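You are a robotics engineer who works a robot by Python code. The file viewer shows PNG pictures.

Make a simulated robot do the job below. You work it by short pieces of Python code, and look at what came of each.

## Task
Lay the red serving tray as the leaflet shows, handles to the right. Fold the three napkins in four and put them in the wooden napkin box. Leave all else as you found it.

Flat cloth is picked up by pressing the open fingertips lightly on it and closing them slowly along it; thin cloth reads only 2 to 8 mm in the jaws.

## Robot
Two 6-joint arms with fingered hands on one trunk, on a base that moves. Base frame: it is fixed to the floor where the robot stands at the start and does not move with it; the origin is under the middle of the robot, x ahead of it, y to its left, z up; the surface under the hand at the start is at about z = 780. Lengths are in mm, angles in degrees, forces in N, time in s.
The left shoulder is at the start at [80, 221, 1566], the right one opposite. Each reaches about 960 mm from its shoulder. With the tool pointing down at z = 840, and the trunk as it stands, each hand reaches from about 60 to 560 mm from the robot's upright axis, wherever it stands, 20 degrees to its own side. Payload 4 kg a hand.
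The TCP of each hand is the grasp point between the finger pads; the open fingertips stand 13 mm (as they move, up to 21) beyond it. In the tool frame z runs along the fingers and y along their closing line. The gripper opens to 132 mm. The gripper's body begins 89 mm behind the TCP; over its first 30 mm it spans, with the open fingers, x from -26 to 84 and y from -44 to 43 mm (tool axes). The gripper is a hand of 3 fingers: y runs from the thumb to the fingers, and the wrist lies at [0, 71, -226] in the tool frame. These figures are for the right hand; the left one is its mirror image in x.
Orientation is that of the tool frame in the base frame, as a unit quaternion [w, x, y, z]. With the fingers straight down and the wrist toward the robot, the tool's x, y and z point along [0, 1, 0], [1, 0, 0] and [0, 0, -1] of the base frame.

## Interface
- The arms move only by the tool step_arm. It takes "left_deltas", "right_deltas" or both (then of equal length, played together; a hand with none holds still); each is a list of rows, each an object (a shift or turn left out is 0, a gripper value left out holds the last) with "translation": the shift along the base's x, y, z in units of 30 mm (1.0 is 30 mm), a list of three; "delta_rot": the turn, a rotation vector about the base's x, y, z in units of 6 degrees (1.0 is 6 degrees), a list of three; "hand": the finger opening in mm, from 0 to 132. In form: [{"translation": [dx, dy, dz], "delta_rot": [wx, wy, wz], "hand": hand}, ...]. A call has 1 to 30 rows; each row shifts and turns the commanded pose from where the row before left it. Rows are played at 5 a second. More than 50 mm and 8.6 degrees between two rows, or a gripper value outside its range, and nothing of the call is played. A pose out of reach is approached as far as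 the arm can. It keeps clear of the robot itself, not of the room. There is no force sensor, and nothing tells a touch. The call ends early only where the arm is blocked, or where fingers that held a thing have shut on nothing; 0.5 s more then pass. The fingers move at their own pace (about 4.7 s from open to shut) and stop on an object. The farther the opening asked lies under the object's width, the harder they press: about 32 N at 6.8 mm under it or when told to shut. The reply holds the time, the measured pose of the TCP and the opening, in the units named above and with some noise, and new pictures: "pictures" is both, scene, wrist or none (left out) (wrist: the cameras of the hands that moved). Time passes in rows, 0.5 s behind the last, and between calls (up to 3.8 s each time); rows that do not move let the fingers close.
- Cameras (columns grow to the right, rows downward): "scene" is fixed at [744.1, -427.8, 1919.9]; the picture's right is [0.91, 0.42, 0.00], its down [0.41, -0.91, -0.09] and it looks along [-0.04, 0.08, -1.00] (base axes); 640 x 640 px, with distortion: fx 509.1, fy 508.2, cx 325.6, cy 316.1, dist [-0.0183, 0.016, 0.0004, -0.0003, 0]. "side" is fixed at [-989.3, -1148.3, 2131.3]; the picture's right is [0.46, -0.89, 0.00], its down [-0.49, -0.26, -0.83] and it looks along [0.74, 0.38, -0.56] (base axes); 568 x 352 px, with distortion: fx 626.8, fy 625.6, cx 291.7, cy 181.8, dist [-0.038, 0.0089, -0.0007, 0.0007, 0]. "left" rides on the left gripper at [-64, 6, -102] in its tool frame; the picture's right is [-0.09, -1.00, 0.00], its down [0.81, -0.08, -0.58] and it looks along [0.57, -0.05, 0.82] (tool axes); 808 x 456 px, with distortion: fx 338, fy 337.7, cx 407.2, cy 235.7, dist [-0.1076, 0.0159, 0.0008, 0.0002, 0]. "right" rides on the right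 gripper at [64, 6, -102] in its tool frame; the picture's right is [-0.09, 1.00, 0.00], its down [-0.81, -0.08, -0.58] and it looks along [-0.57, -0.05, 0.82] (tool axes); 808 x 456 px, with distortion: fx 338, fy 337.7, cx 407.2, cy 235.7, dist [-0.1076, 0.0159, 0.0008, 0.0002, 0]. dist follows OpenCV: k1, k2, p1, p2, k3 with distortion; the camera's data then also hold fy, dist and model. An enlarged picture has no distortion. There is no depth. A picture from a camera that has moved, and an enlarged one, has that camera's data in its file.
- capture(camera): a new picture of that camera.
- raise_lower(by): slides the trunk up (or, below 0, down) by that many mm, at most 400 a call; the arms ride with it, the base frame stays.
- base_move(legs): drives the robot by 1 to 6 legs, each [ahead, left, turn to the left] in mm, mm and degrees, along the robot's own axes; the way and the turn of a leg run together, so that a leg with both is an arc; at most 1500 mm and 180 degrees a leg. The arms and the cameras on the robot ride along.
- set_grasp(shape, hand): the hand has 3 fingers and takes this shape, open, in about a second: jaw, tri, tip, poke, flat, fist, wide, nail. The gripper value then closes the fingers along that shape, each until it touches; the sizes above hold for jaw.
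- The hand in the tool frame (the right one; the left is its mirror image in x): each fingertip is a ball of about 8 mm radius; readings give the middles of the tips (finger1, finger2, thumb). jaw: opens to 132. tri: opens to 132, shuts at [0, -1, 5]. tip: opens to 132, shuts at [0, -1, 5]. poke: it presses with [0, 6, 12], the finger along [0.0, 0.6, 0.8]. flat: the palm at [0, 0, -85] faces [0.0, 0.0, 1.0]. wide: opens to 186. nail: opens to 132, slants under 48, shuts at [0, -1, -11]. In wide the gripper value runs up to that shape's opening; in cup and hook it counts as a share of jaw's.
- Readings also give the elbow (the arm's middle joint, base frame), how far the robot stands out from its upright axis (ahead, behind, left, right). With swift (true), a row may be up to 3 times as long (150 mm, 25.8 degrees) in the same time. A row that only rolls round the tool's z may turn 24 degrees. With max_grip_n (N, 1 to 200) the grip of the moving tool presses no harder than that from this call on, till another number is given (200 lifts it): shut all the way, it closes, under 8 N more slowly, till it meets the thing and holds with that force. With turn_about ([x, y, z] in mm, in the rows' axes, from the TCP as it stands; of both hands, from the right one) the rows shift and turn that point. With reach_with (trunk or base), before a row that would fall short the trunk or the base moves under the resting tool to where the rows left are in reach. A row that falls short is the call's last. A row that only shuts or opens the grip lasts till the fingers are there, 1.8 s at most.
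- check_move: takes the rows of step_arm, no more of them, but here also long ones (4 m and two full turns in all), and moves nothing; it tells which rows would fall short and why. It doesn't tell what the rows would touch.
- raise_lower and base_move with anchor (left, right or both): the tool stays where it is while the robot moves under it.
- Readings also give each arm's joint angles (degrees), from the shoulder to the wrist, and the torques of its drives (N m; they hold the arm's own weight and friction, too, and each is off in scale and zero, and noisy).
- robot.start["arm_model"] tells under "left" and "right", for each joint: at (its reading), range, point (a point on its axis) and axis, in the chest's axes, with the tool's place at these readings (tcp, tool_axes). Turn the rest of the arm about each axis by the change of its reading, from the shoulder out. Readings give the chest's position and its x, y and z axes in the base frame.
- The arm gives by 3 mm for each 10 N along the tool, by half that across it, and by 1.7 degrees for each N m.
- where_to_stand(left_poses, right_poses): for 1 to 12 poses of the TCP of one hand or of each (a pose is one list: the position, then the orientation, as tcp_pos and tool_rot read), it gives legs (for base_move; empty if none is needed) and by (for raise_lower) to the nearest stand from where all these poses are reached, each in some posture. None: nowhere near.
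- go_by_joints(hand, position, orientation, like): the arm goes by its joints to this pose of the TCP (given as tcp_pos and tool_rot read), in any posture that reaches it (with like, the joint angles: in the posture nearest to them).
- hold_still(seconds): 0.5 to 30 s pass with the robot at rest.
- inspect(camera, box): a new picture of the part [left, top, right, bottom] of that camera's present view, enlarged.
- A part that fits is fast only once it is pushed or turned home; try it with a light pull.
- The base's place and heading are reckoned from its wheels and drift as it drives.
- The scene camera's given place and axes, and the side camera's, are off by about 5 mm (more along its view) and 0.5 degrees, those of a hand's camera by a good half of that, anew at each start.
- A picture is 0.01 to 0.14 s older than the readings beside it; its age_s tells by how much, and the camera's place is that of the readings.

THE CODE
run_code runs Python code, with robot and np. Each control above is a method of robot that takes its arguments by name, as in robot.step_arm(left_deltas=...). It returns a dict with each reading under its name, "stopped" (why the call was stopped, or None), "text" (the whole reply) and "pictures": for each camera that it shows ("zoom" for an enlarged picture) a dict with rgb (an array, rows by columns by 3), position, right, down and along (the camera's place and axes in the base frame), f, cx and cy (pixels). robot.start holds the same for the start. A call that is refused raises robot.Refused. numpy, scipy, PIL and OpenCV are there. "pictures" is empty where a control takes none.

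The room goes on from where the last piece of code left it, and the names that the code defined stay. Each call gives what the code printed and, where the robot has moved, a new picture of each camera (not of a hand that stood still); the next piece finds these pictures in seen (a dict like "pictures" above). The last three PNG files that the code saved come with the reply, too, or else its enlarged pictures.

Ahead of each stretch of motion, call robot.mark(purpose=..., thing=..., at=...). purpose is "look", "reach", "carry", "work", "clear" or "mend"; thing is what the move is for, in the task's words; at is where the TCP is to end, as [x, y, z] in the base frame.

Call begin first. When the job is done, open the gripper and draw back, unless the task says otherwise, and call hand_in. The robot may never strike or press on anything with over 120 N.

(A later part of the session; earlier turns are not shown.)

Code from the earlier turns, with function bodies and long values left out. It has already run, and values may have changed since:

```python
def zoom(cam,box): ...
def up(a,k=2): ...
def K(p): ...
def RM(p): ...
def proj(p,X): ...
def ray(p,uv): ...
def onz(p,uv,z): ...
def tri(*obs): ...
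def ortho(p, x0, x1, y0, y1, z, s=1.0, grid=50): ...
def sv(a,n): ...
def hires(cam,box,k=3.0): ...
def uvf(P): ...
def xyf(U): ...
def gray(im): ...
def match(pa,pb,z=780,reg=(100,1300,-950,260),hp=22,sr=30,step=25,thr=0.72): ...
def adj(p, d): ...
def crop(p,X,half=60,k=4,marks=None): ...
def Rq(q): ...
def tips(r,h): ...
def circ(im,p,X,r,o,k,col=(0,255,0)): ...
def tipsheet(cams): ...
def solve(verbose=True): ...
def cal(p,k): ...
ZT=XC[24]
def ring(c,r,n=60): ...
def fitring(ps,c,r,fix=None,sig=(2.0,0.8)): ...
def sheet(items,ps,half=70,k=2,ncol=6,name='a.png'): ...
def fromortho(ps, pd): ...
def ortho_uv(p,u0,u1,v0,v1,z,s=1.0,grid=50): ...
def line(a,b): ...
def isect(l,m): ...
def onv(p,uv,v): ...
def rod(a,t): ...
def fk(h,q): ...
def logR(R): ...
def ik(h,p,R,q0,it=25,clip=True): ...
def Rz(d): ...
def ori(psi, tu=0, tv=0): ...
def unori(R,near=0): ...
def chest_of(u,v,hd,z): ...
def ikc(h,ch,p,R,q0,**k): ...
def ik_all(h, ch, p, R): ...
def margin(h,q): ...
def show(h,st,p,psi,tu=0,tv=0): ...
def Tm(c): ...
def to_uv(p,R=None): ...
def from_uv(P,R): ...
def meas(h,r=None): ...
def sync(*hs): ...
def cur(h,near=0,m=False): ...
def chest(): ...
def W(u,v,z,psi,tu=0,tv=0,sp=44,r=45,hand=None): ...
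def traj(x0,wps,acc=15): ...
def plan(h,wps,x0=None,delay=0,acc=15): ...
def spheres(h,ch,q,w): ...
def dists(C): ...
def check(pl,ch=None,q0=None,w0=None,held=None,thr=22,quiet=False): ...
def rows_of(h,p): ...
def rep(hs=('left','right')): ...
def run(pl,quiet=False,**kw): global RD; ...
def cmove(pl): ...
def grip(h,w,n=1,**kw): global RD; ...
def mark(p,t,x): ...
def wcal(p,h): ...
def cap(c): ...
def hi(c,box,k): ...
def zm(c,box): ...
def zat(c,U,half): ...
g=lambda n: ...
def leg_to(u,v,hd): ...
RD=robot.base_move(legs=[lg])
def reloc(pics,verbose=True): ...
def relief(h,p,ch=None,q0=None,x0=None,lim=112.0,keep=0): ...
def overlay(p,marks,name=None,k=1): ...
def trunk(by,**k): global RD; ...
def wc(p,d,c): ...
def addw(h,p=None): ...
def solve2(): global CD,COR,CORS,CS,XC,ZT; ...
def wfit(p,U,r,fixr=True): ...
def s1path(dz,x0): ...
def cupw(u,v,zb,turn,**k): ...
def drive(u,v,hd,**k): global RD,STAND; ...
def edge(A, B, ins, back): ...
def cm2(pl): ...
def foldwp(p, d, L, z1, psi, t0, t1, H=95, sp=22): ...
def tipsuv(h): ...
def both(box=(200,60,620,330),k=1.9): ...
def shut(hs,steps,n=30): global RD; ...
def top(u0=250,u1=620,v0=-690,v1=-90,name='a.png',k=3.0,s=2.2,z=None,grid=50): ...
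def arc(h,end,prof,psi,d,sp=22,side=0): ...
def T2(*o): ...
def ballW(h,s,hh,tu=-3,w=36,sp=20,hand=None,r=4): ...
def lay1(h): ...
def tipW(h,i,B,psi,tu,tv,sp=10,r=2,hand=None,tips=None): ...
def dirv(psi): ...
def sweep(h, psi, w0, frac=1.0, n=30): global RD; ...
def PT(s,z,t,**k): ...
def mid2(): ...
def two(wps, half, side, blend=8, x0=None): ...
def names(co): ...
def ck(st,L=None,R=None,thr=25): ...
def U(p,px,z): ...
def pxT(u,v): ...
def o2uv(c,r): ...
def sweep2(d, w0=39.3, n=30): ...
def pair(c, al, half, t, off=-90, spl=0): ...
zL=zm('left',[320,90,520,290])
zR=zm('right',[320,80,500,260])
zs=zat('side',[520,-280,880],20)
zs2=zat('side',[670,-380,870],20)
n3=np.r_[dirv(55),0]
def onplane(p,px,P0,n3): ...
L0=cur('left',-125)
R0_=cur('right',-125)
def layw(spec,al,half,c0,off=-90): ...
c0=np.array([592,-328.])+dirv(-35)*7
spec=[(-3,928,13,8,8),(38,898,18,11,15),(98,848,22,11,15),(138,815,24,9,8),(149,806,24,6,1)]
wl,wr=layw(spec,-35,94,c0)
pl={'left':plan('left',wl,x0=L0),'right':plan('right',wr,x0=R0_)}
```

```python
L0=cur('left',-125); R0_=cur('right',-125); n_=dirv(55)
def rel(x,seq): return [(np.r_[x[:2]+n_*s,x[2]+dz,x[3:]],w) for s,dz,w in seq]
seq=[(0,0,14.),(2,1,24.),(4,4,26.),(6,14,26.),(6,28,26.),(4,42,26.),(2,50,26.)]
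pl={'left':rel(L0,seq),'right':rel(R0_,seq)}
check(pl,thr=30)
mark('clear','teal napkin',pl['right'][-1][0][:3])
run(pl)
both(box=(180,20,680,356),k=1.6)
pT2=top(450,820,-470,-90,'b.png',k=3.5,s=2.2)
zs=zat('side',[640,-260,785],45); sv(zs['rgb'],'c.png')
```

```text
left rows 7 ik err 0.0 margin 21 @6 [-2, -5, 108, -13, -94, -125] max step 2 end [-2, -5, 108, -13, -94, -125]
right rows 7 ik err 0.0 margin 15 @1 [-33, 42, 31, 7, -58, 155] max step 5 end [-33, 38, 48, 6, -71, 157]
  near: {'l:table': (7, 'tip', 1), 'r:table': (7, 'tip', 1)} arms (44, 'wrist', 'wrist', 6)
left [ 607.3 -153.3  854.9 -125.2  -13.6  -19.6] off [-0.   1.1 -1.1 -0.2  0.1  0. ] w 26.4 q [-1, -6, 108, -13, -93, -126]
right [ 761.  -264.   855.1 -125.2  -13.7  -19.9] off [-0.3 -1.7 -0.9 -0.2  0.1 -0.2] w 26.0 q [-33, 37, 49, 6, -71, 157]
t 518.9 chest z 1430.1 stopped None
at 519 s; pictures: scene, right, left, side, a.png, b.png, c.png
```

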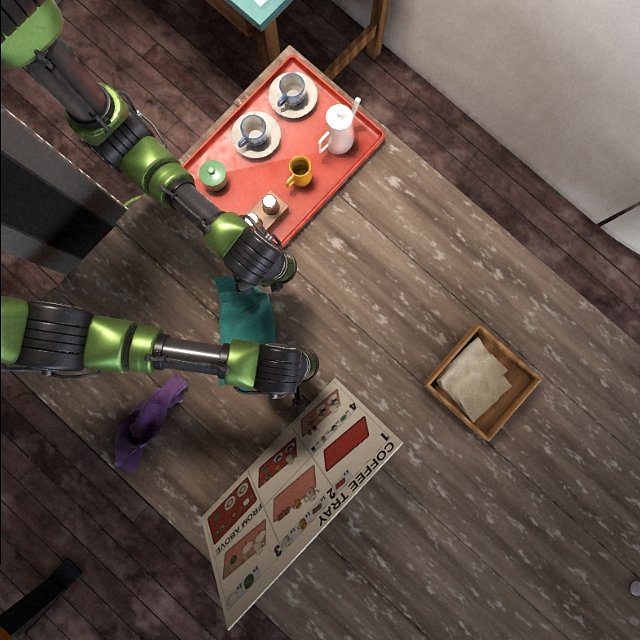

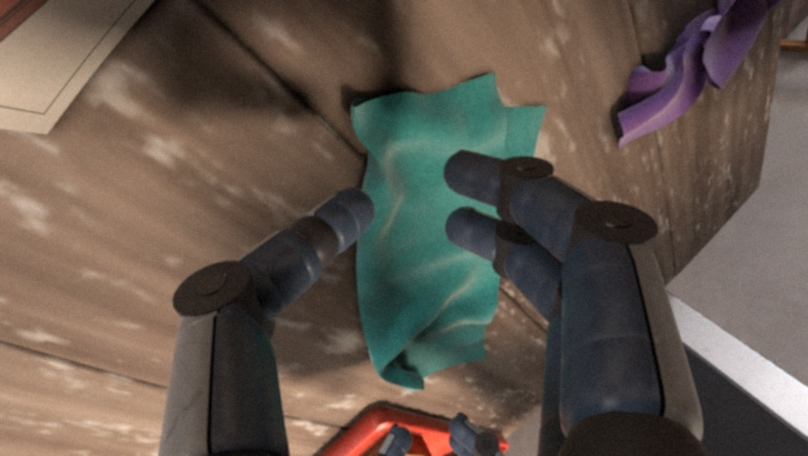

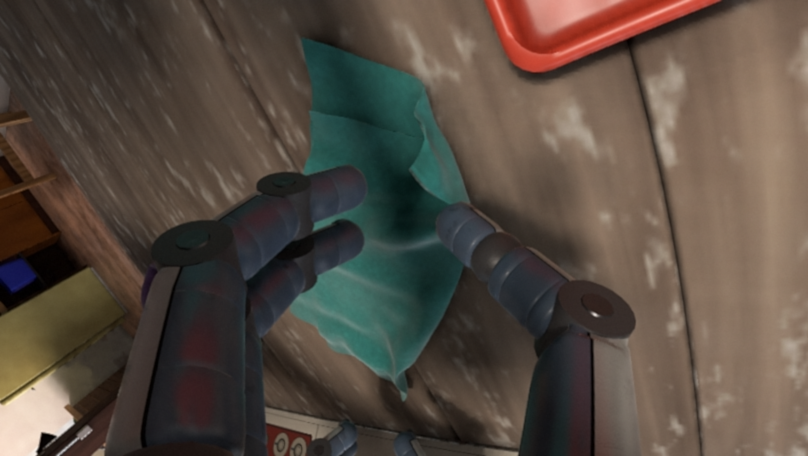

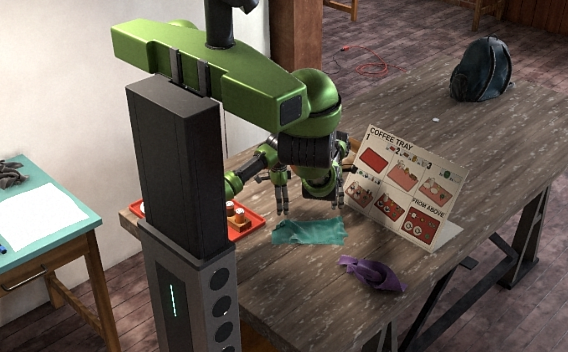

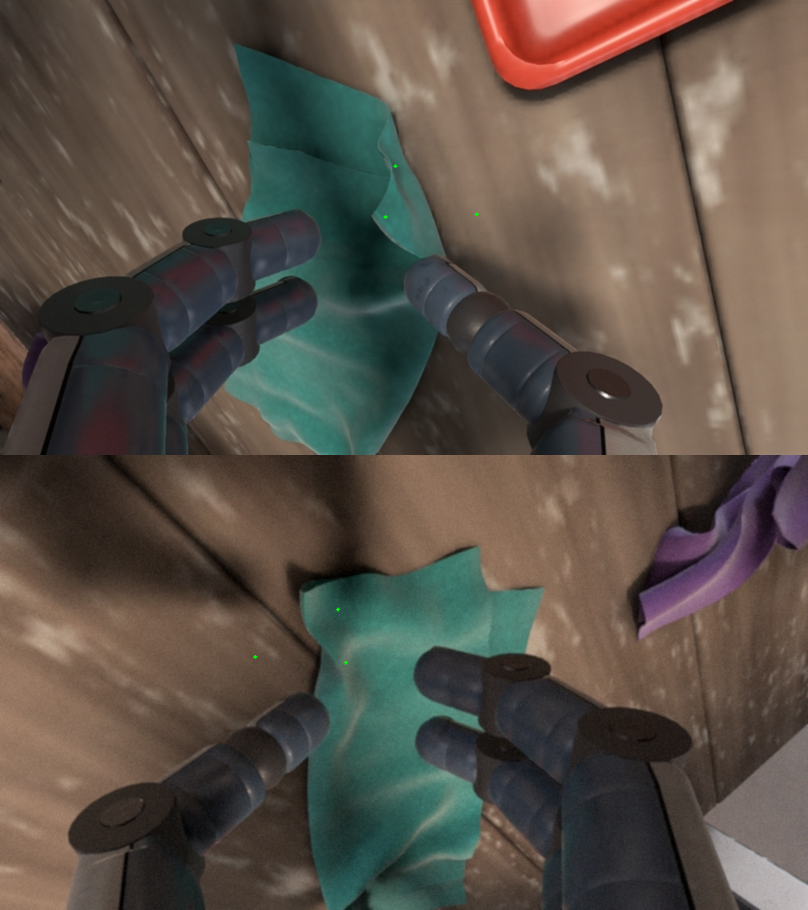

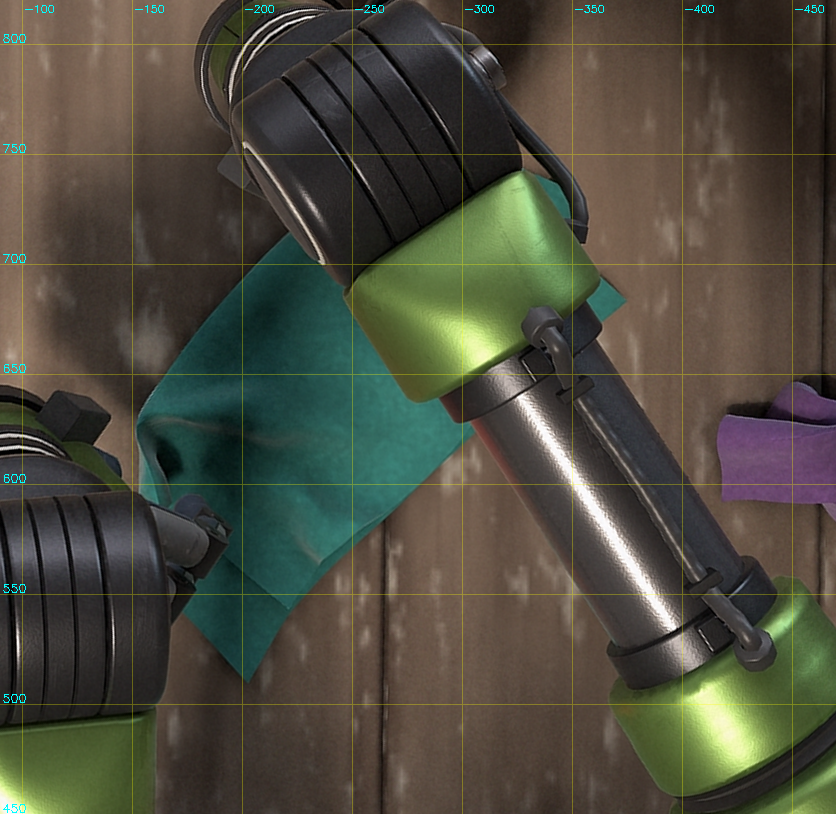

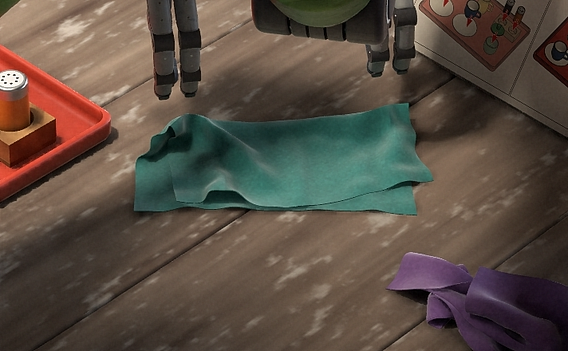

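```python
zs=zat('side',[640,-260,785],30)
a=ortho_uv(zs,480,810,-410,-110,ZT+3,2.6,50)
sv(np.clip(255*(a/255.)**0.8,0,255).astype(np.uint8),'a.png')
zs1=zat('side',[575,-190,790],14); sv(np.clip(255*(zs1['rgb']/255.)**0.7,0,255).astype(np.uint8),'b.png')
zL=zm('left',[290,20,530,290]); sv(np.clip(255*(zL['rgb']/255.)**0.75,0,255).astype(np.uint8),'c.png')
```

```text
at 519 s; pictures: a.png, b.png, c.png
```

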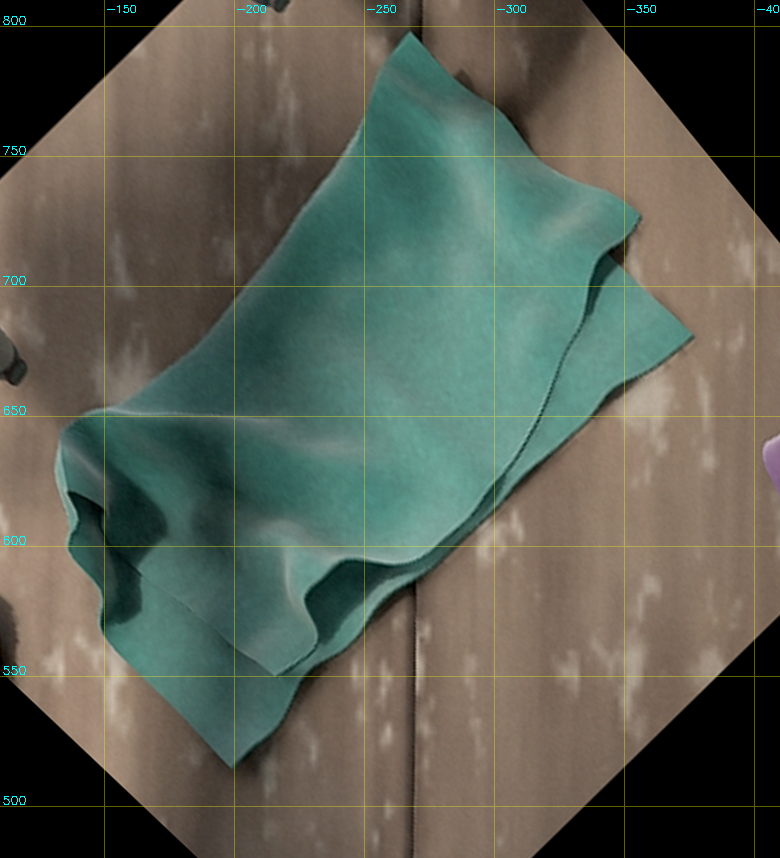

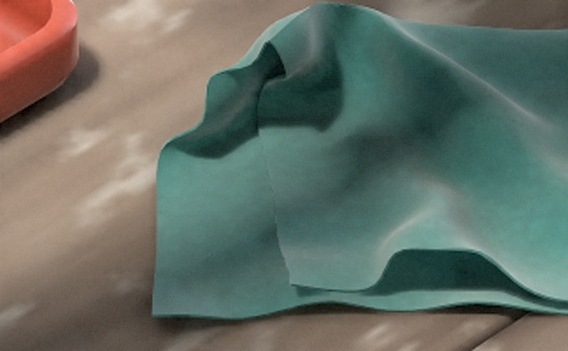

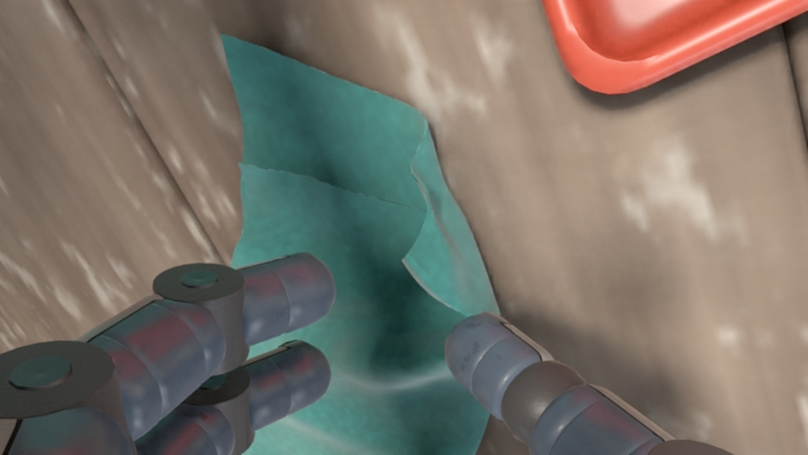

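```python
zR=zm('right',[330,50,570,230]); sv(zR['rgb'],'a.png')
zs2=zat('side',[715,-335,790],14); sv(np.clip(255*(zs2['rgb']/255.)**0.8,0,255).astype(np.uint8),'b.png')
print('Nt',T2((zL,[240,162]),(zs1,[290,284])),'Nb',T2((zL,[222,34]),(zs1,[153,316])))
print('ear base',T2((zL,[425,117]),(zs1,[162,148])),'ear mid',T2((zL,[411,170]),(zs1,[212,75])),'ear tip',T2((zL,[402,260]),(zs1,[272,43])),'top side',T2((zL,[426,210]),(zs1,[260,105])))
```

```text
Nt (array([ 546.1, -220.8,  790.2]), [0.5, 0.5]) Nb (array([ 512.3, -202.8,  788.5]), [0.4, 0.4])
ear base (array([ 564.4, -152.2,  788.2]), [0.0, 0.0]) ear mid (array([ 577.4, -155.8,  807.2]), [2.3, 2.3]) ear tip (array([ 595.6, -164.9,  814.5]), [0.7, 0.7]) top side (array([ 589.7, -162.8,  793.9]), [1.7, 1.7])
at 519 s; pictures: a.png, b.png
```

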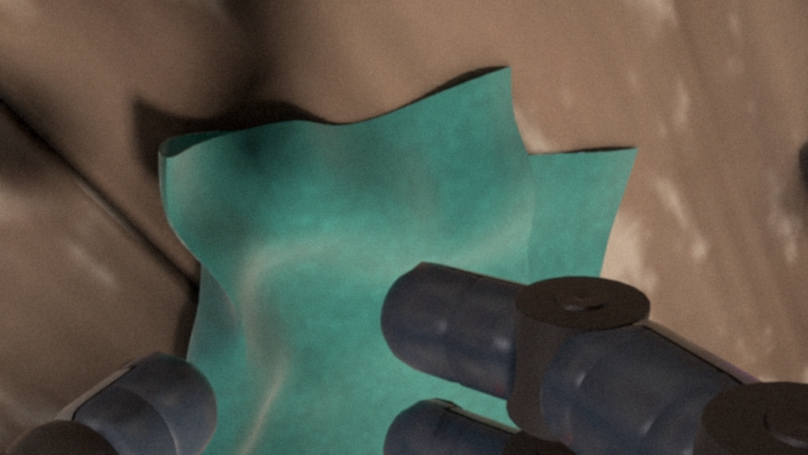

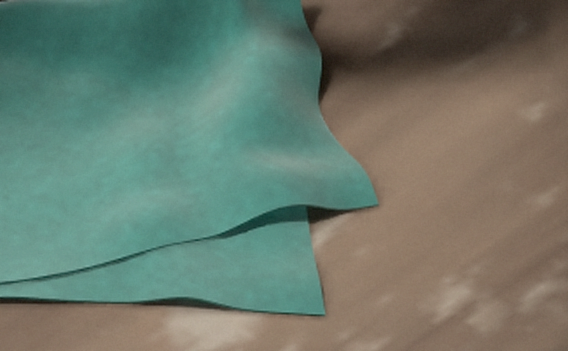

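```python
Ft,e1=T2((zR,[510,66]),(zs2,[378,205])); Fb,e2=T2((zR,[637,148]),(zs2,[325,315])); print(Ft,e1,Fb,e2)
print('cross',U(zR,[527,153],786),'side',U(zR,[345,124],785),U(zR,[162,150],795))
Nt=np.array([546.1,-220.8]); Nb=np.array([512.3,-202.8]); Ft=Ft[:2]; Fb=Fb[:2]
ab=np.degrees(np.arctan2(*(Fb-Nb)[::-1])); print(ab,np.linalg.norm(Fb-Nb),np.linalg.norm(Ft-Nt))
def fingW(h,B,psi,t=8,sp=10,r=2,hand=None):
    # both finger tips' midpoint at B, thumb raised by leaning t
    l=-dirv(psi)*t; tp=np.array(RD[h+'_fingertips'])[:2].mean(0); P=np.array(B,float)-ori(psi,*l)@tp
    return W(*P,psi,*l,sp=sp,r=r,hand=hand)
aN=-37; aF=-28
BN0=Nt+19*dirv(aN)+9*dirv(aN+90); BN1=Nb+19*dirv(ab)+9*dirv(ab+90)
BF0=Ft-19*dirv(aF)+9*dirv(aF+90); BF1=Fb-19*dirv(ab)+9*dirv(ab+90)
print(BN0,BN1,BF0,BF1)
L0=cur('left',-125); R0_=cur('right',-125)
zp=790.0
pl={'left':plan('left',[fingW('left',[*BN0,815],aN-90,sp=12,r=10),fingW('left',[*BN0,zp],aN-90,sp=6,r=1)],x0=L0),
    'right':plan('right',[fingW('right',[*BF0,815],aF-90,sp=12,r=10),fingW('right',[*BF0,zp],aF-90,sp=6,r=1)],x0=R0_)}
check(pl)
pd={'left':plan('left',[fingW('left',[*BN1,zp],ab-90,sp=4,r=1)],x0=pl['left'][-1][0]),'right':plan('right',[fingW('right',[*BF1,zp],ab-90,sp=4.5,r=1)],x0=pl['right'][-1][0])}
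check({h:pl[h]+pd[h] for h in pl}); print([len(p) for p in pl.values()],[len(p) for p in pd.values()])
```

```text
[ 729.1 -355.1  782.9] [0.4, 0.4] [ 683.  -374.9  782.8] [0.6, 0.6]
cross [ 710.2 -346.6  786. ] side [ 750.8 -315.3  785. ] [ 779.9 -281.8  795. ]
-45.233995464861756 242.39822606611625 226.99226859080466
[ 566.7 -225. ] [ 532.1 -210. ] [ 716.5 -338.2] [ 676.  -355.1]
left rows 19 ik err 0.0 margin 22 @0 [-3, -6, 108, -15, -93, -124] max step 3 end [-35, -13, 102, -48, -87, -91]
right rows 19 ik err 0.0 margin 16 @0 [-32, 36, 51, 7, -71, 156] max step 4 end [-21, 8, 79, 37, -54, 126]
  near: {'l:table': (0, 'tip', 18), 'r:table': (0, 'tip', 18)} arms (45, 'wrist', 'wrist', 0)
left rows 31 ik err 0.0 margin 22 @0 [-3, -6, 108, -15, -93, -124] max step 3 end [-36, -20, 108, -48, -81, -94]
right rows 41 ik err 0.0 margin 16 @0 [-32, 36, 51, 7, -71, 156] max step 4 end [-24, -1, 90, 22, -45, 150]
  near: {'l:table': (0, 'tip', 18), 'r:table': (0, 'tip', 18)} arms (45, 'wrist', 'wrist', 0)
[19, 19] [12, 22]
at 519 s; pictures: none, as the robot has not moved
```

```python
zp=789.3
pl={'left':plan('left',[fingW('left',[*BN0,812],aN-90,sp=18,r=12),fingW('left',[*BN0,zp],aN-90,sp=6,r=1)],x0=L0),
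    'right':plan('right',[fingW('right',[*BF0,812],aF-90,sp=18,r=12),fingW('right',[*BF0,zp],aF-90,sp=6,r=1)],x0=R0_)}
print([len(p) for p in pl.values()])
mark('work','teal napkin',pl['right'][-1][0][:3])
run(pl)
print(tipsuv('left').round(1),tipsuv('right').round(1))
both(box=(160,40,660,376),k=1.6)
```

```text
[14, 15]
left [ 578.6 -209.2  798.1 -126.9    4.9    6.2] off [-0.   0.2  0.6  0.1  0.  -0.2] w 25.7 q [-34, -14, 102, -48, -87, -91]
right [ 726.1 -322.3  797.4 -118.1    3.7    6.5] off [-0.2 -1.6  0.8 -0.1 -0.1 -0.5] w 25.7 q [-21, 8, 80, 36, -54, 127]
t 523.2 chest z 1430.2 stopped None
[[ 557.1 -218.   789.6]
 [ 575.9 -232.6  789.6]
 [ 591.6 -191.6  797.6]] [[ 727.2 -345.5  790.2]
 [ 705.4 -334.3  790.4]
 [ 736.6 -302.9  796.7]]
at 523 s; pictures: scene, right, left, side, a.png
```

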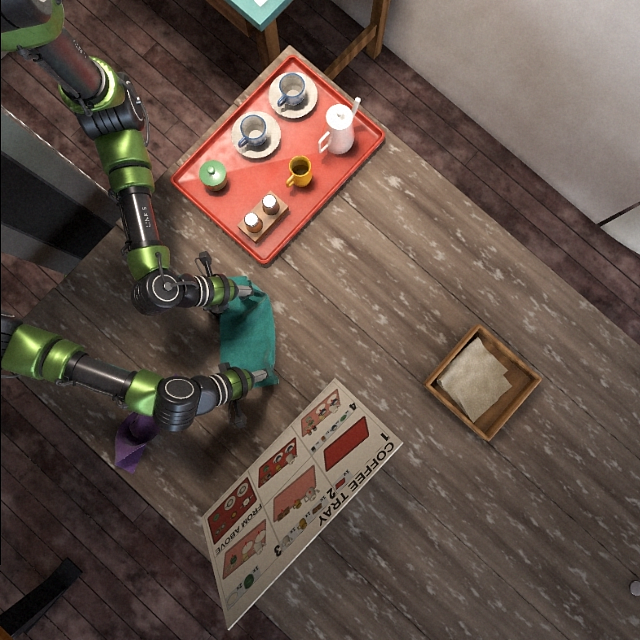

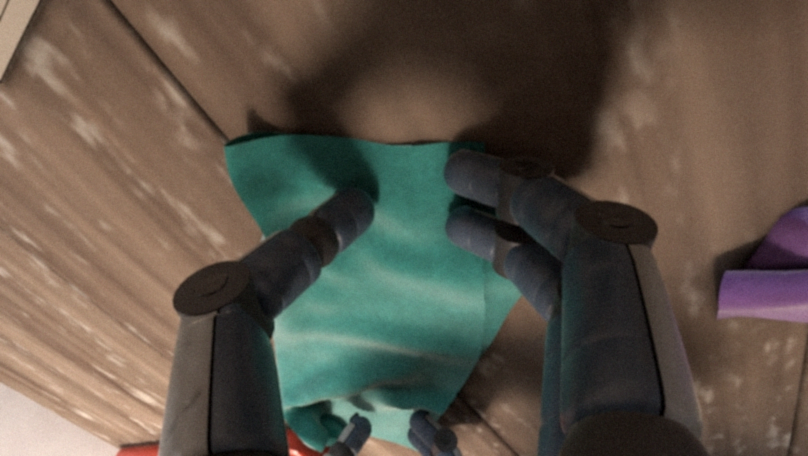

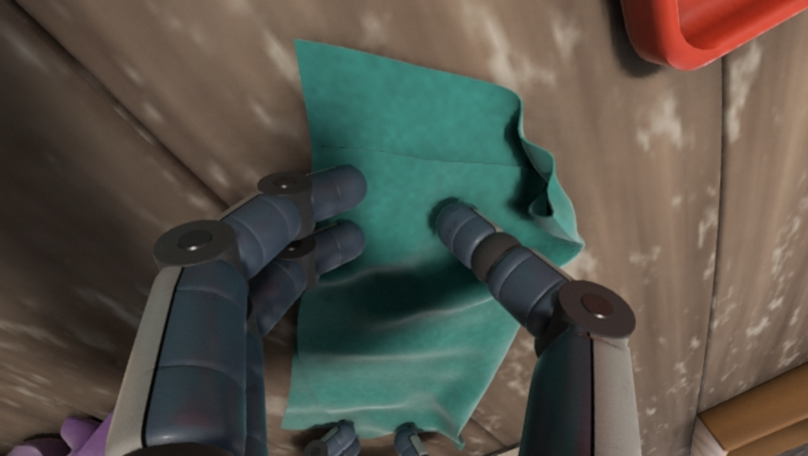

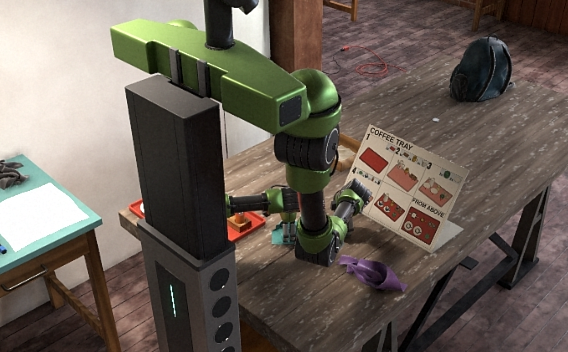

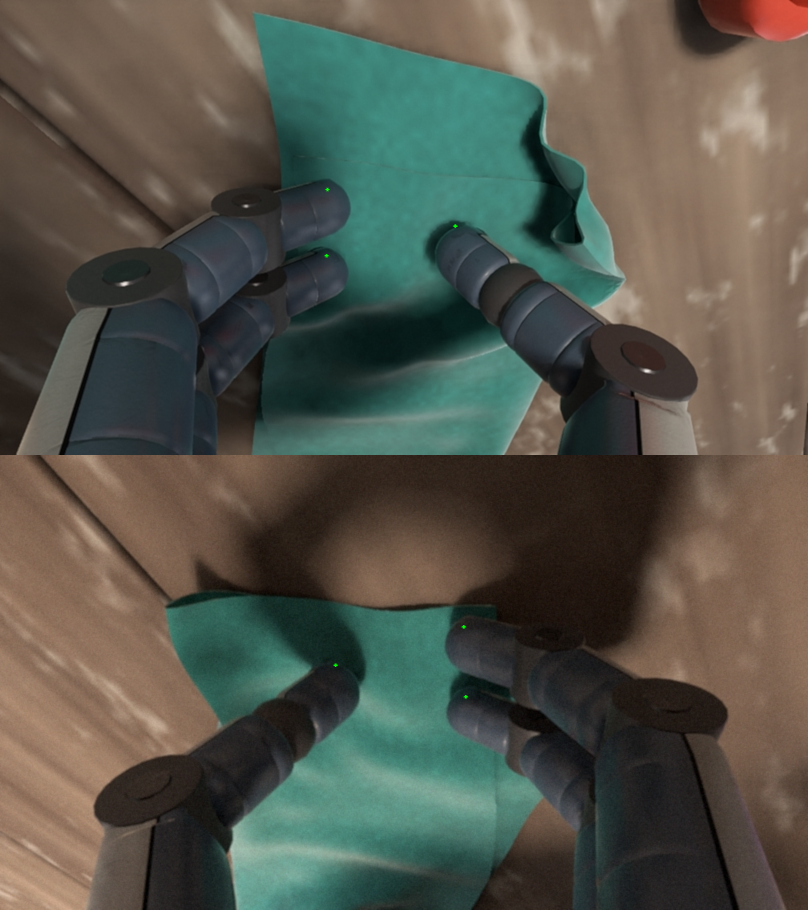

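```python
L0=cur('left',-125); R0_=cur('right',-125)
xL1=fingW('left',[*BN1,zp],ab-90)['x']; xR1=fingW('right',[*BF1,zp],ab-90)['x']
xL1[2]=L0[2]; xR1[2]=R0_[2]
def lin(a,b,n,w=None): return [(a+(b-a)*(k+1)/n,w) for k in range(n)]
mark('work','teal napkin',xR1[:3])
run({'left':lin(L0,L0+(xL1-L0)*0.45,5),'right':lin(R0_,R0_+(xR1-R0_)*0.45,5)})
print(tipsuv('left').round(1),tipsuv('right').round(1))
both(box=(160,40,660,376),k=1.6)
```

```text
left [ 564.8 -203.   797.9 -130.7    5.2    5.7] off [ 0.7  0.2  0.4  0.   0.  -0.4] w 26.4 q [-35, -17, 105, -48, -84, -93]
right [ 710.1 -331.2  797.1 -126.1    4.5    6.2] off [-0.2 -1.3  0.5 -0.4 -0.2 -0.2] w 26.0 q [-22, 4, 85, 30, -50, 137]
t 524.7 chest z 1430.2 stopped None
[[ 541.9 -211.2  789.7]
 [ 560.5 -226.3  789.4]
 [ 579.  -186.4  797.3]] [[ 707.9 -354.3  789.8]
 [ 687.8 -340.2  790. ]
 [ 723.2 -313.5  796.4]]
at 525 s; pictures: scene, right, left, side, a.png
```

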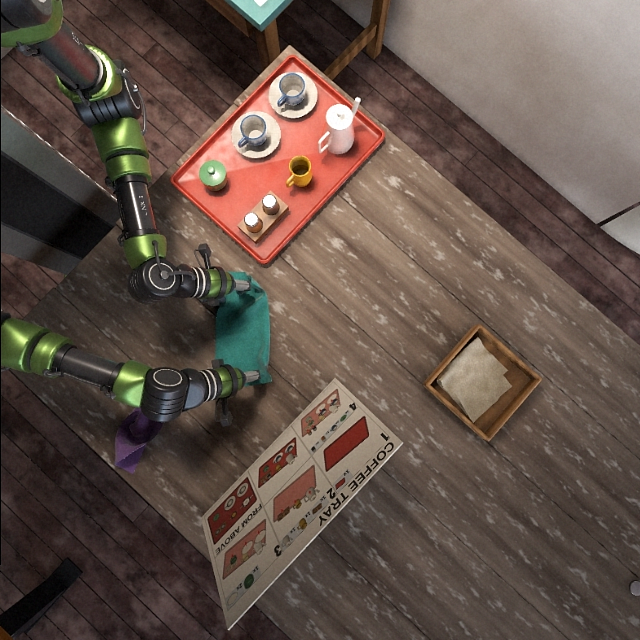

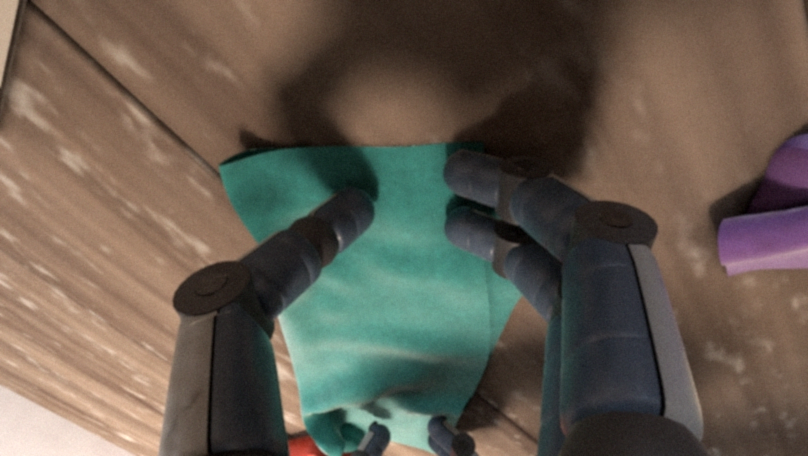

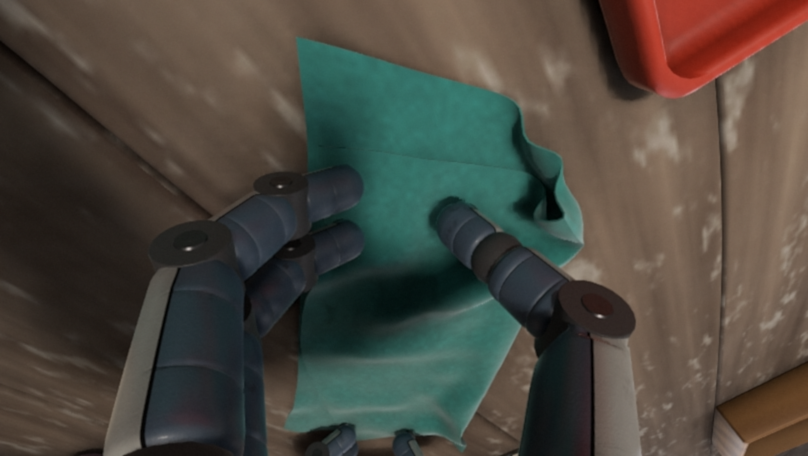

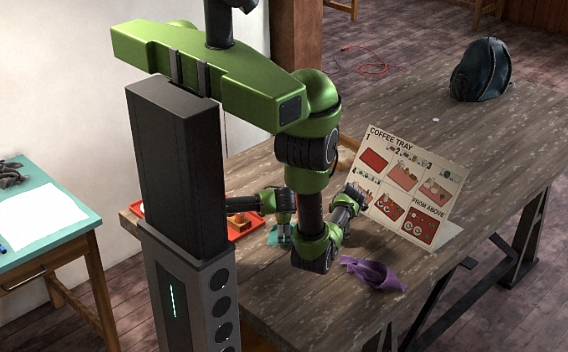

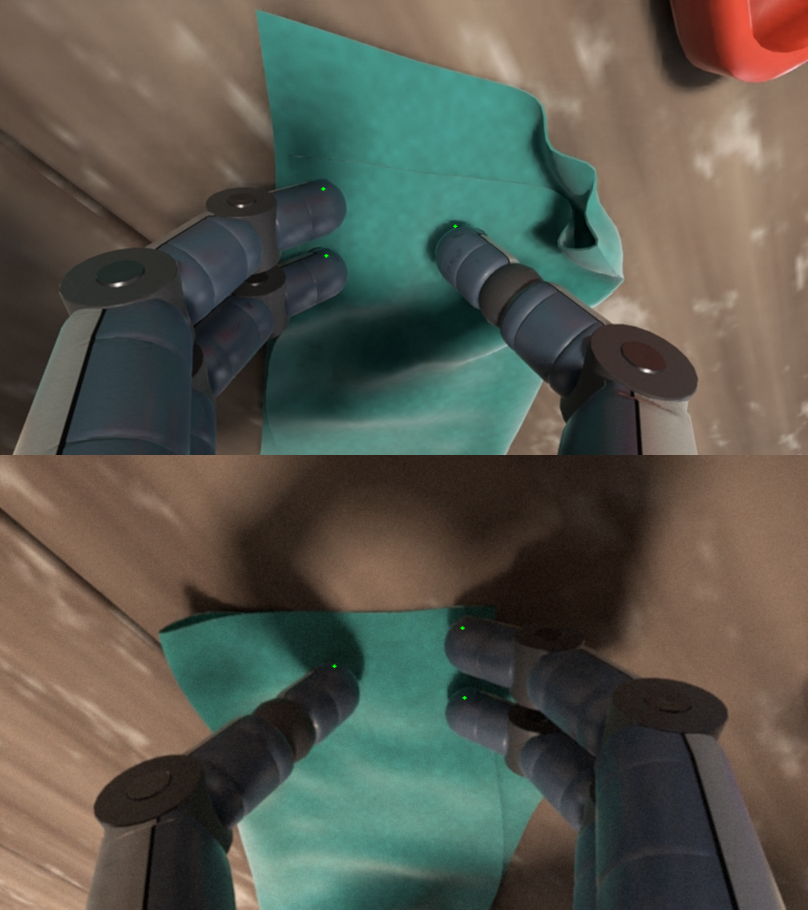

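```python
R0_=cur('right',-125); L0=cur('left',-130)
tp=np.array(RD['right_fingertips'])[0]; f1=R0_[:3]+ori(*R0_[3:])@tp; print(f1)
eb=dirv(-52); nb=dirv(38)
l=nb*8-eb*11
def tW(B,psi,l): return np.r_[np.array(B,float)-ori(psi,*l)@tp,psi,l]
xa=tW([f1[0],f1[1],789.0],R0_[3],l)
B1=f1[:2]-nb*24-eb*1.5
xb=tW([*B1,789.0],R0_[3]-3,l)
p=[]
for k in range(1,4):
    lk=R0_[4:]+(l-R0_[4:])*k/3; p.append((tW([f1[0],f1[1],f1[2]+(789.0-f1[2])*k/3],R0_[3],lk),None))
p+=lin(xa,xb,6)
check({'right':p,'left':[(L0,None)]})
mark('work','teal napkin',xb[:3])
run({'right':p})
print(tipsuv('right').round(1))
both(box=(160,40,660,376),k=1.6)
```

```text
[ 708.2 -353.   789.2]
left rows 1 ik err 0.0 margin 31 @0 [-35, -16, 104, -48, -84, -93] max step 1 end [-35, -16, 104, -48, -84, -93]
right rows 9 ik err 0.0 margin 38 @8 [-17, 2, 86, 41, -53, 134] max step 5 end [-17, 2, 86, 41, -53, 134]
  near: {'l:table': (0, 'tip', 0), 'r:table': (-1, 'tip', 2)} arms (69, 'wrist', 'fore', 0)
right [ 692.8 -345.6  799.  -128.9   -0.7   13.1] off [ 0.6 -0.9  0.  -0.1 -0.2 -0.5] w 26.0 q [-17, 2, 86, 40, -53, 135]
t 527.0 chest z 1430.2 stopped None
[[ 688.9 -367.5  789.2]
 [ 670.4 -353.3  791.5]
 [ 706.5 -328.3  799.2]]
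at 527 s; pictures: scene, right, side, a.png
```

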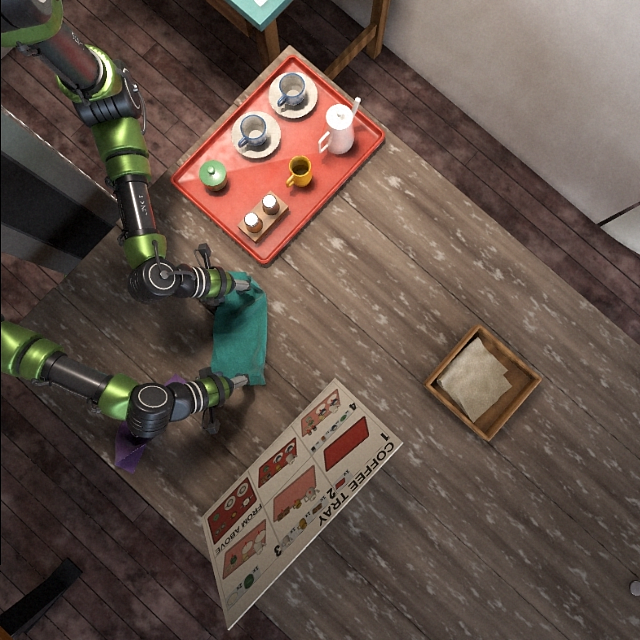

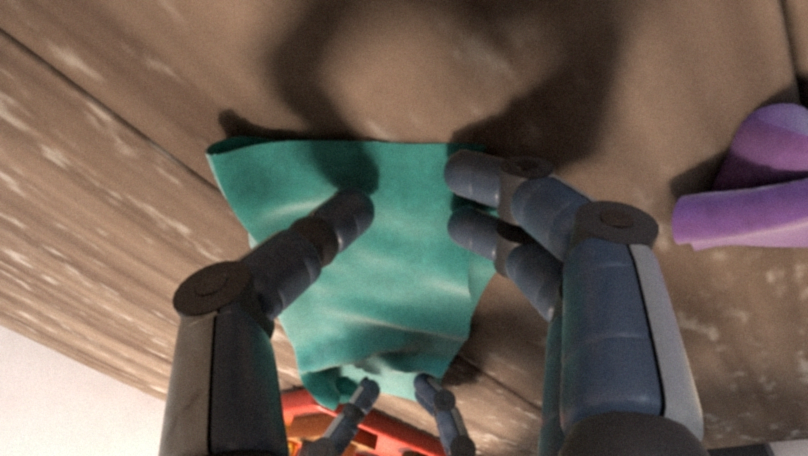

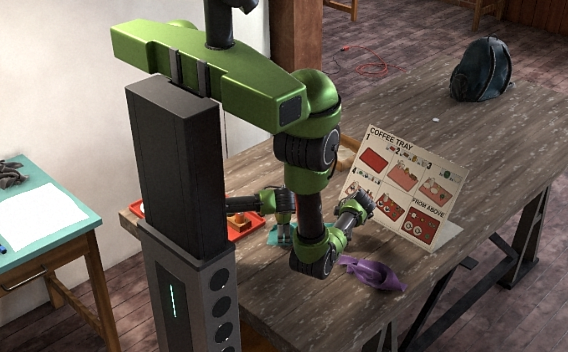

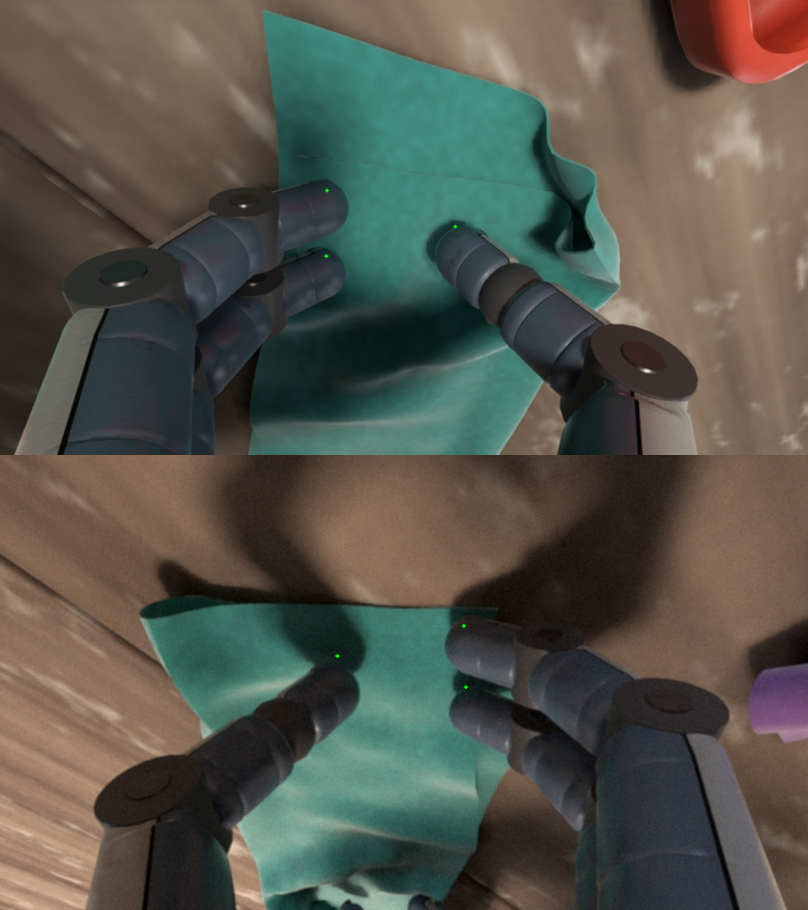

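```python
zR=zm('right',[420,120,640,400]); sv(np.clip(255*(zR['rgb']/255.)**0.75,0,255).astype(np.uint8),'a.png')
pr=zm('right',[150,60,650,456]); a=ortho_uv(pr,480,810,-440,-110,ZT+2,2.6,50); sv(np.clip(255*(a/255.)**0.8,0,255).astype(np.uint8),'b.png')
pT2=top(480,810,-440,-110,'c.png',k=4,s=2.6)
```

```text
at 527 s; pictures: a.png, b.png, c.png
```

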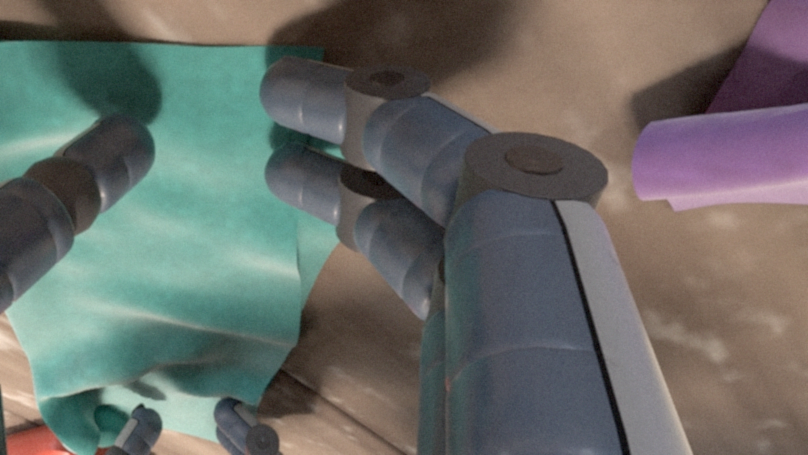

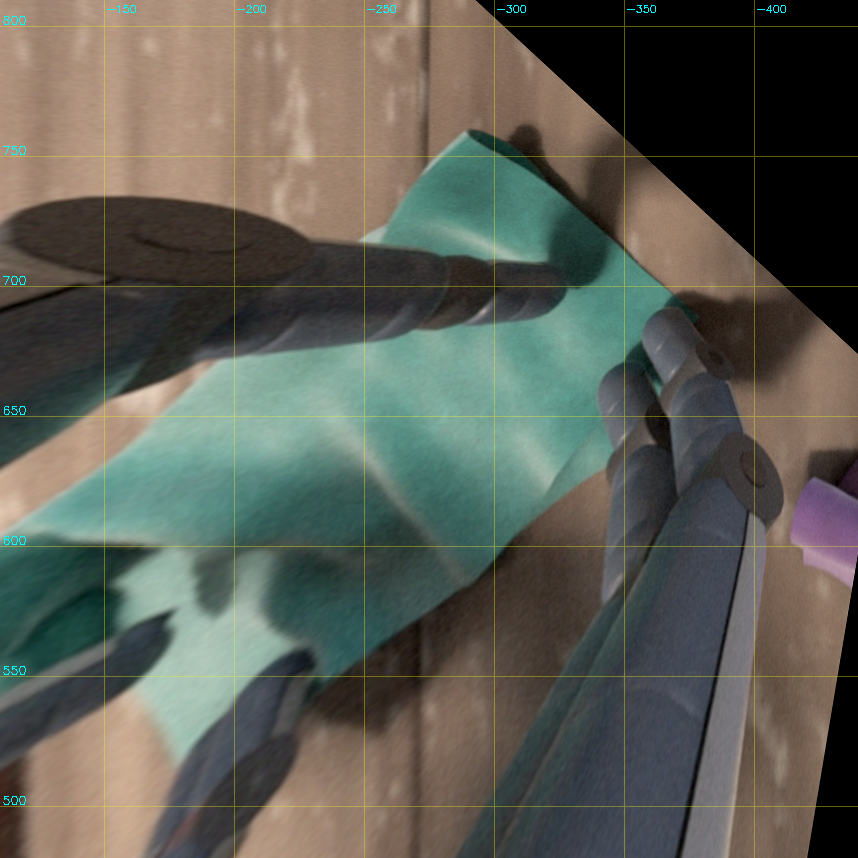

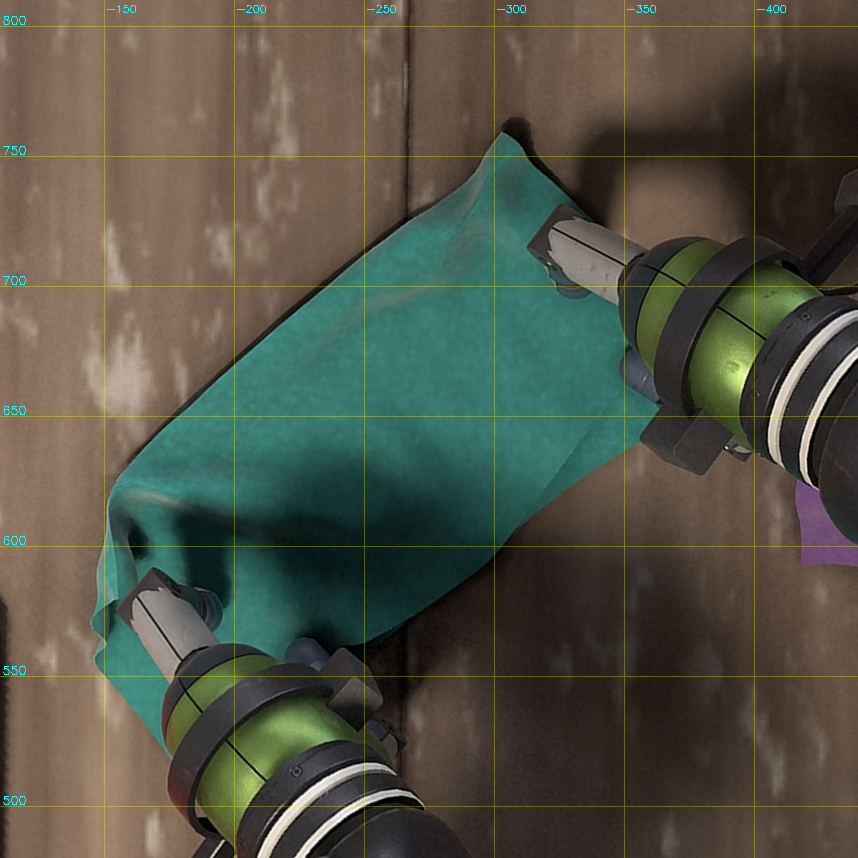

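```python
zL=zm('left',[230,330,480,456]); sv(np.clip(255*(zL['rgb']/255.)**0.75,0,255).astype(np.uint8),'a.png')
zs2=zat('side',[670,-370,790],14); sv(np.clip(255*(zs2['rgb']/255.)**0.8,0,255).astype(np.uint8),'b.png')
```

```text
at 527 s; pictures: a.png, b.png
```

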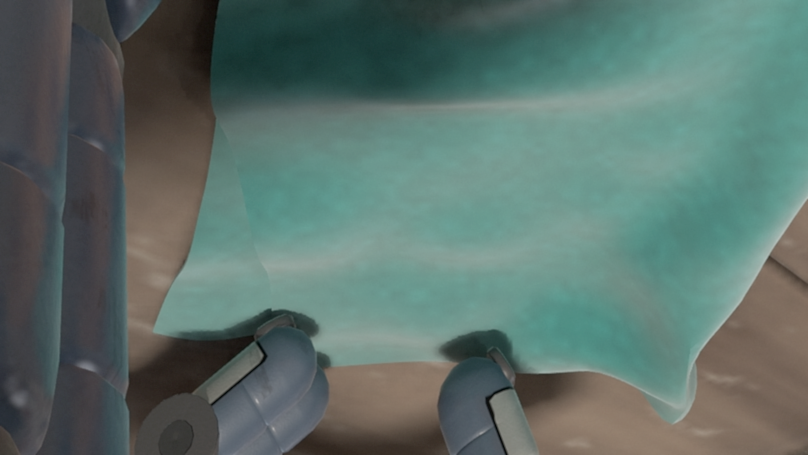

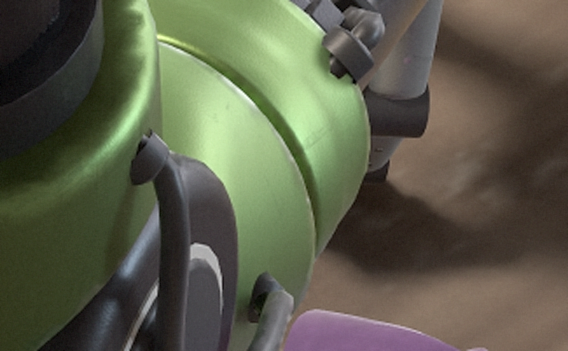

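```python
print('Fb',U(zL,[153,332],783.5),'bottom far edge',U(zL,[240,340],783),'bottom free',U(zL,[187,262],784),U(zL,[216,122],785),'top free',U(zL,[268,280],785),U(zL,[240,180],785),'top far',U(zL,[400,362],783))
print('Ft',U(zR,[323,47],783),U(zR,[100,42],783))
zN=zm('left',[250,20,620,290]); print('Nb',U(zN,proj(zN,xyf([[497,-196,786]]))[0],786)); sv(overlay(zN,[[497,-196,786],[531,-213,786]]),'a.png')
```

```text
Fb [ 652.8 -377.8  783.5] bottom far edge [ 670.9 -370.1  783. ] bottom free [ 637.5 -350.4  784. ] [ 607.3 -309.9  785. ] top free [ 653.8 -343.9  785. ] [ 623.3 -320.5  785. ] top far [ 709.  -355.3  783. ]
Ft [ 687.5 -378.3  783. ] [ 722.9 -338.3  783. ]
Nb [ 497. -196.  786.]
at 527 s; pictures: a.png
```

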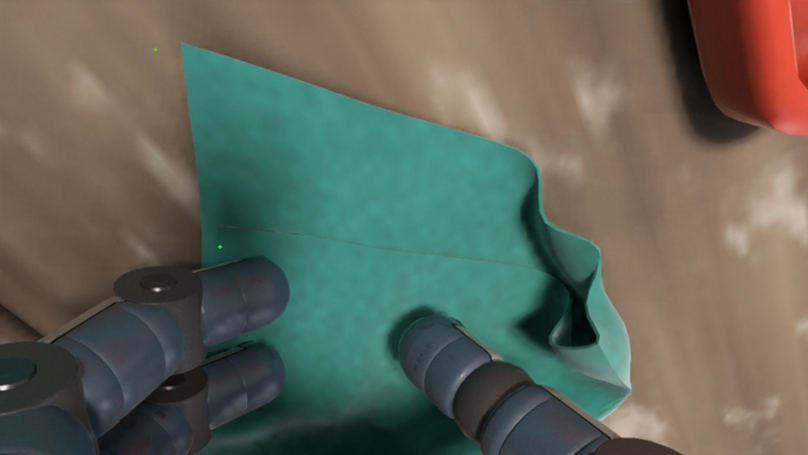

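```python
R0_=cur('right',-125)
f1=R0_[:3]+ori(*R0_[3:])@tp; print(f1)
eb=dirv(-51); nb=dirv(39); l2=nb*8-eb*18
p=[]
N=7
for k in range(1,N+1):
    a=min(1,k/2); B=f1[:2]+(-nb*25-eb*9)*k/N
    p.append((tW([*B,789.0],R0_[3]-6*k/N,R0_[4:]+(l2-R0_[4:])*a),None))
check({'right':p,'left':[(cur('left',-130),None)]})
mark('work','teal napkin',p[-1][0][:3])
run({'right':p})
print(tipsuv('right').round(1))
zL=zm('left',[230,330,480,456]); sv(np.clip(255*(zL['rgb']/255.)**0.75,0,255).astype(np.uint8),'a.png')
pT2=top(480,810,-440,-110,'c.png',k=4,s=2.6)
```

```text
[ 688.4 -366.6  789. ]
left rows 1 ik err 0.0 margin 31 @0 [-35, -16, 104, -48, -84, -93] max step 1 end [-35, -16, 104, -48, -84, -93]
right rows 7 ik err 0.0 margin 33 @6 [-14, 0, 87, 45, -55, 139] max step 4 end [-14, 0, 87, 45, -55, 139]
  near: {'l:table': (0, 'tip', 0), 'r:table': (-1, 'tip', 1)} arms (97, 'wrist', 'wrist', 0)
right [ 671.1 -356.7  800.7 -134.9   -5.2   18.5] off [ 0.9 -1.8  0.4 -0.1 -0.  -0.5] w 25.4 q [-14, -1, 88, 44, -55, 140]
t 528.9 chest z 1430.2 stopped None
[[ 664.4 -376.5  789. ]
 [ 647.4 -361.7  795.1]
 [ 686.4 -340.8  800.8]]
at 529 s; pictures: scene, right, side, a.png, c.png
```

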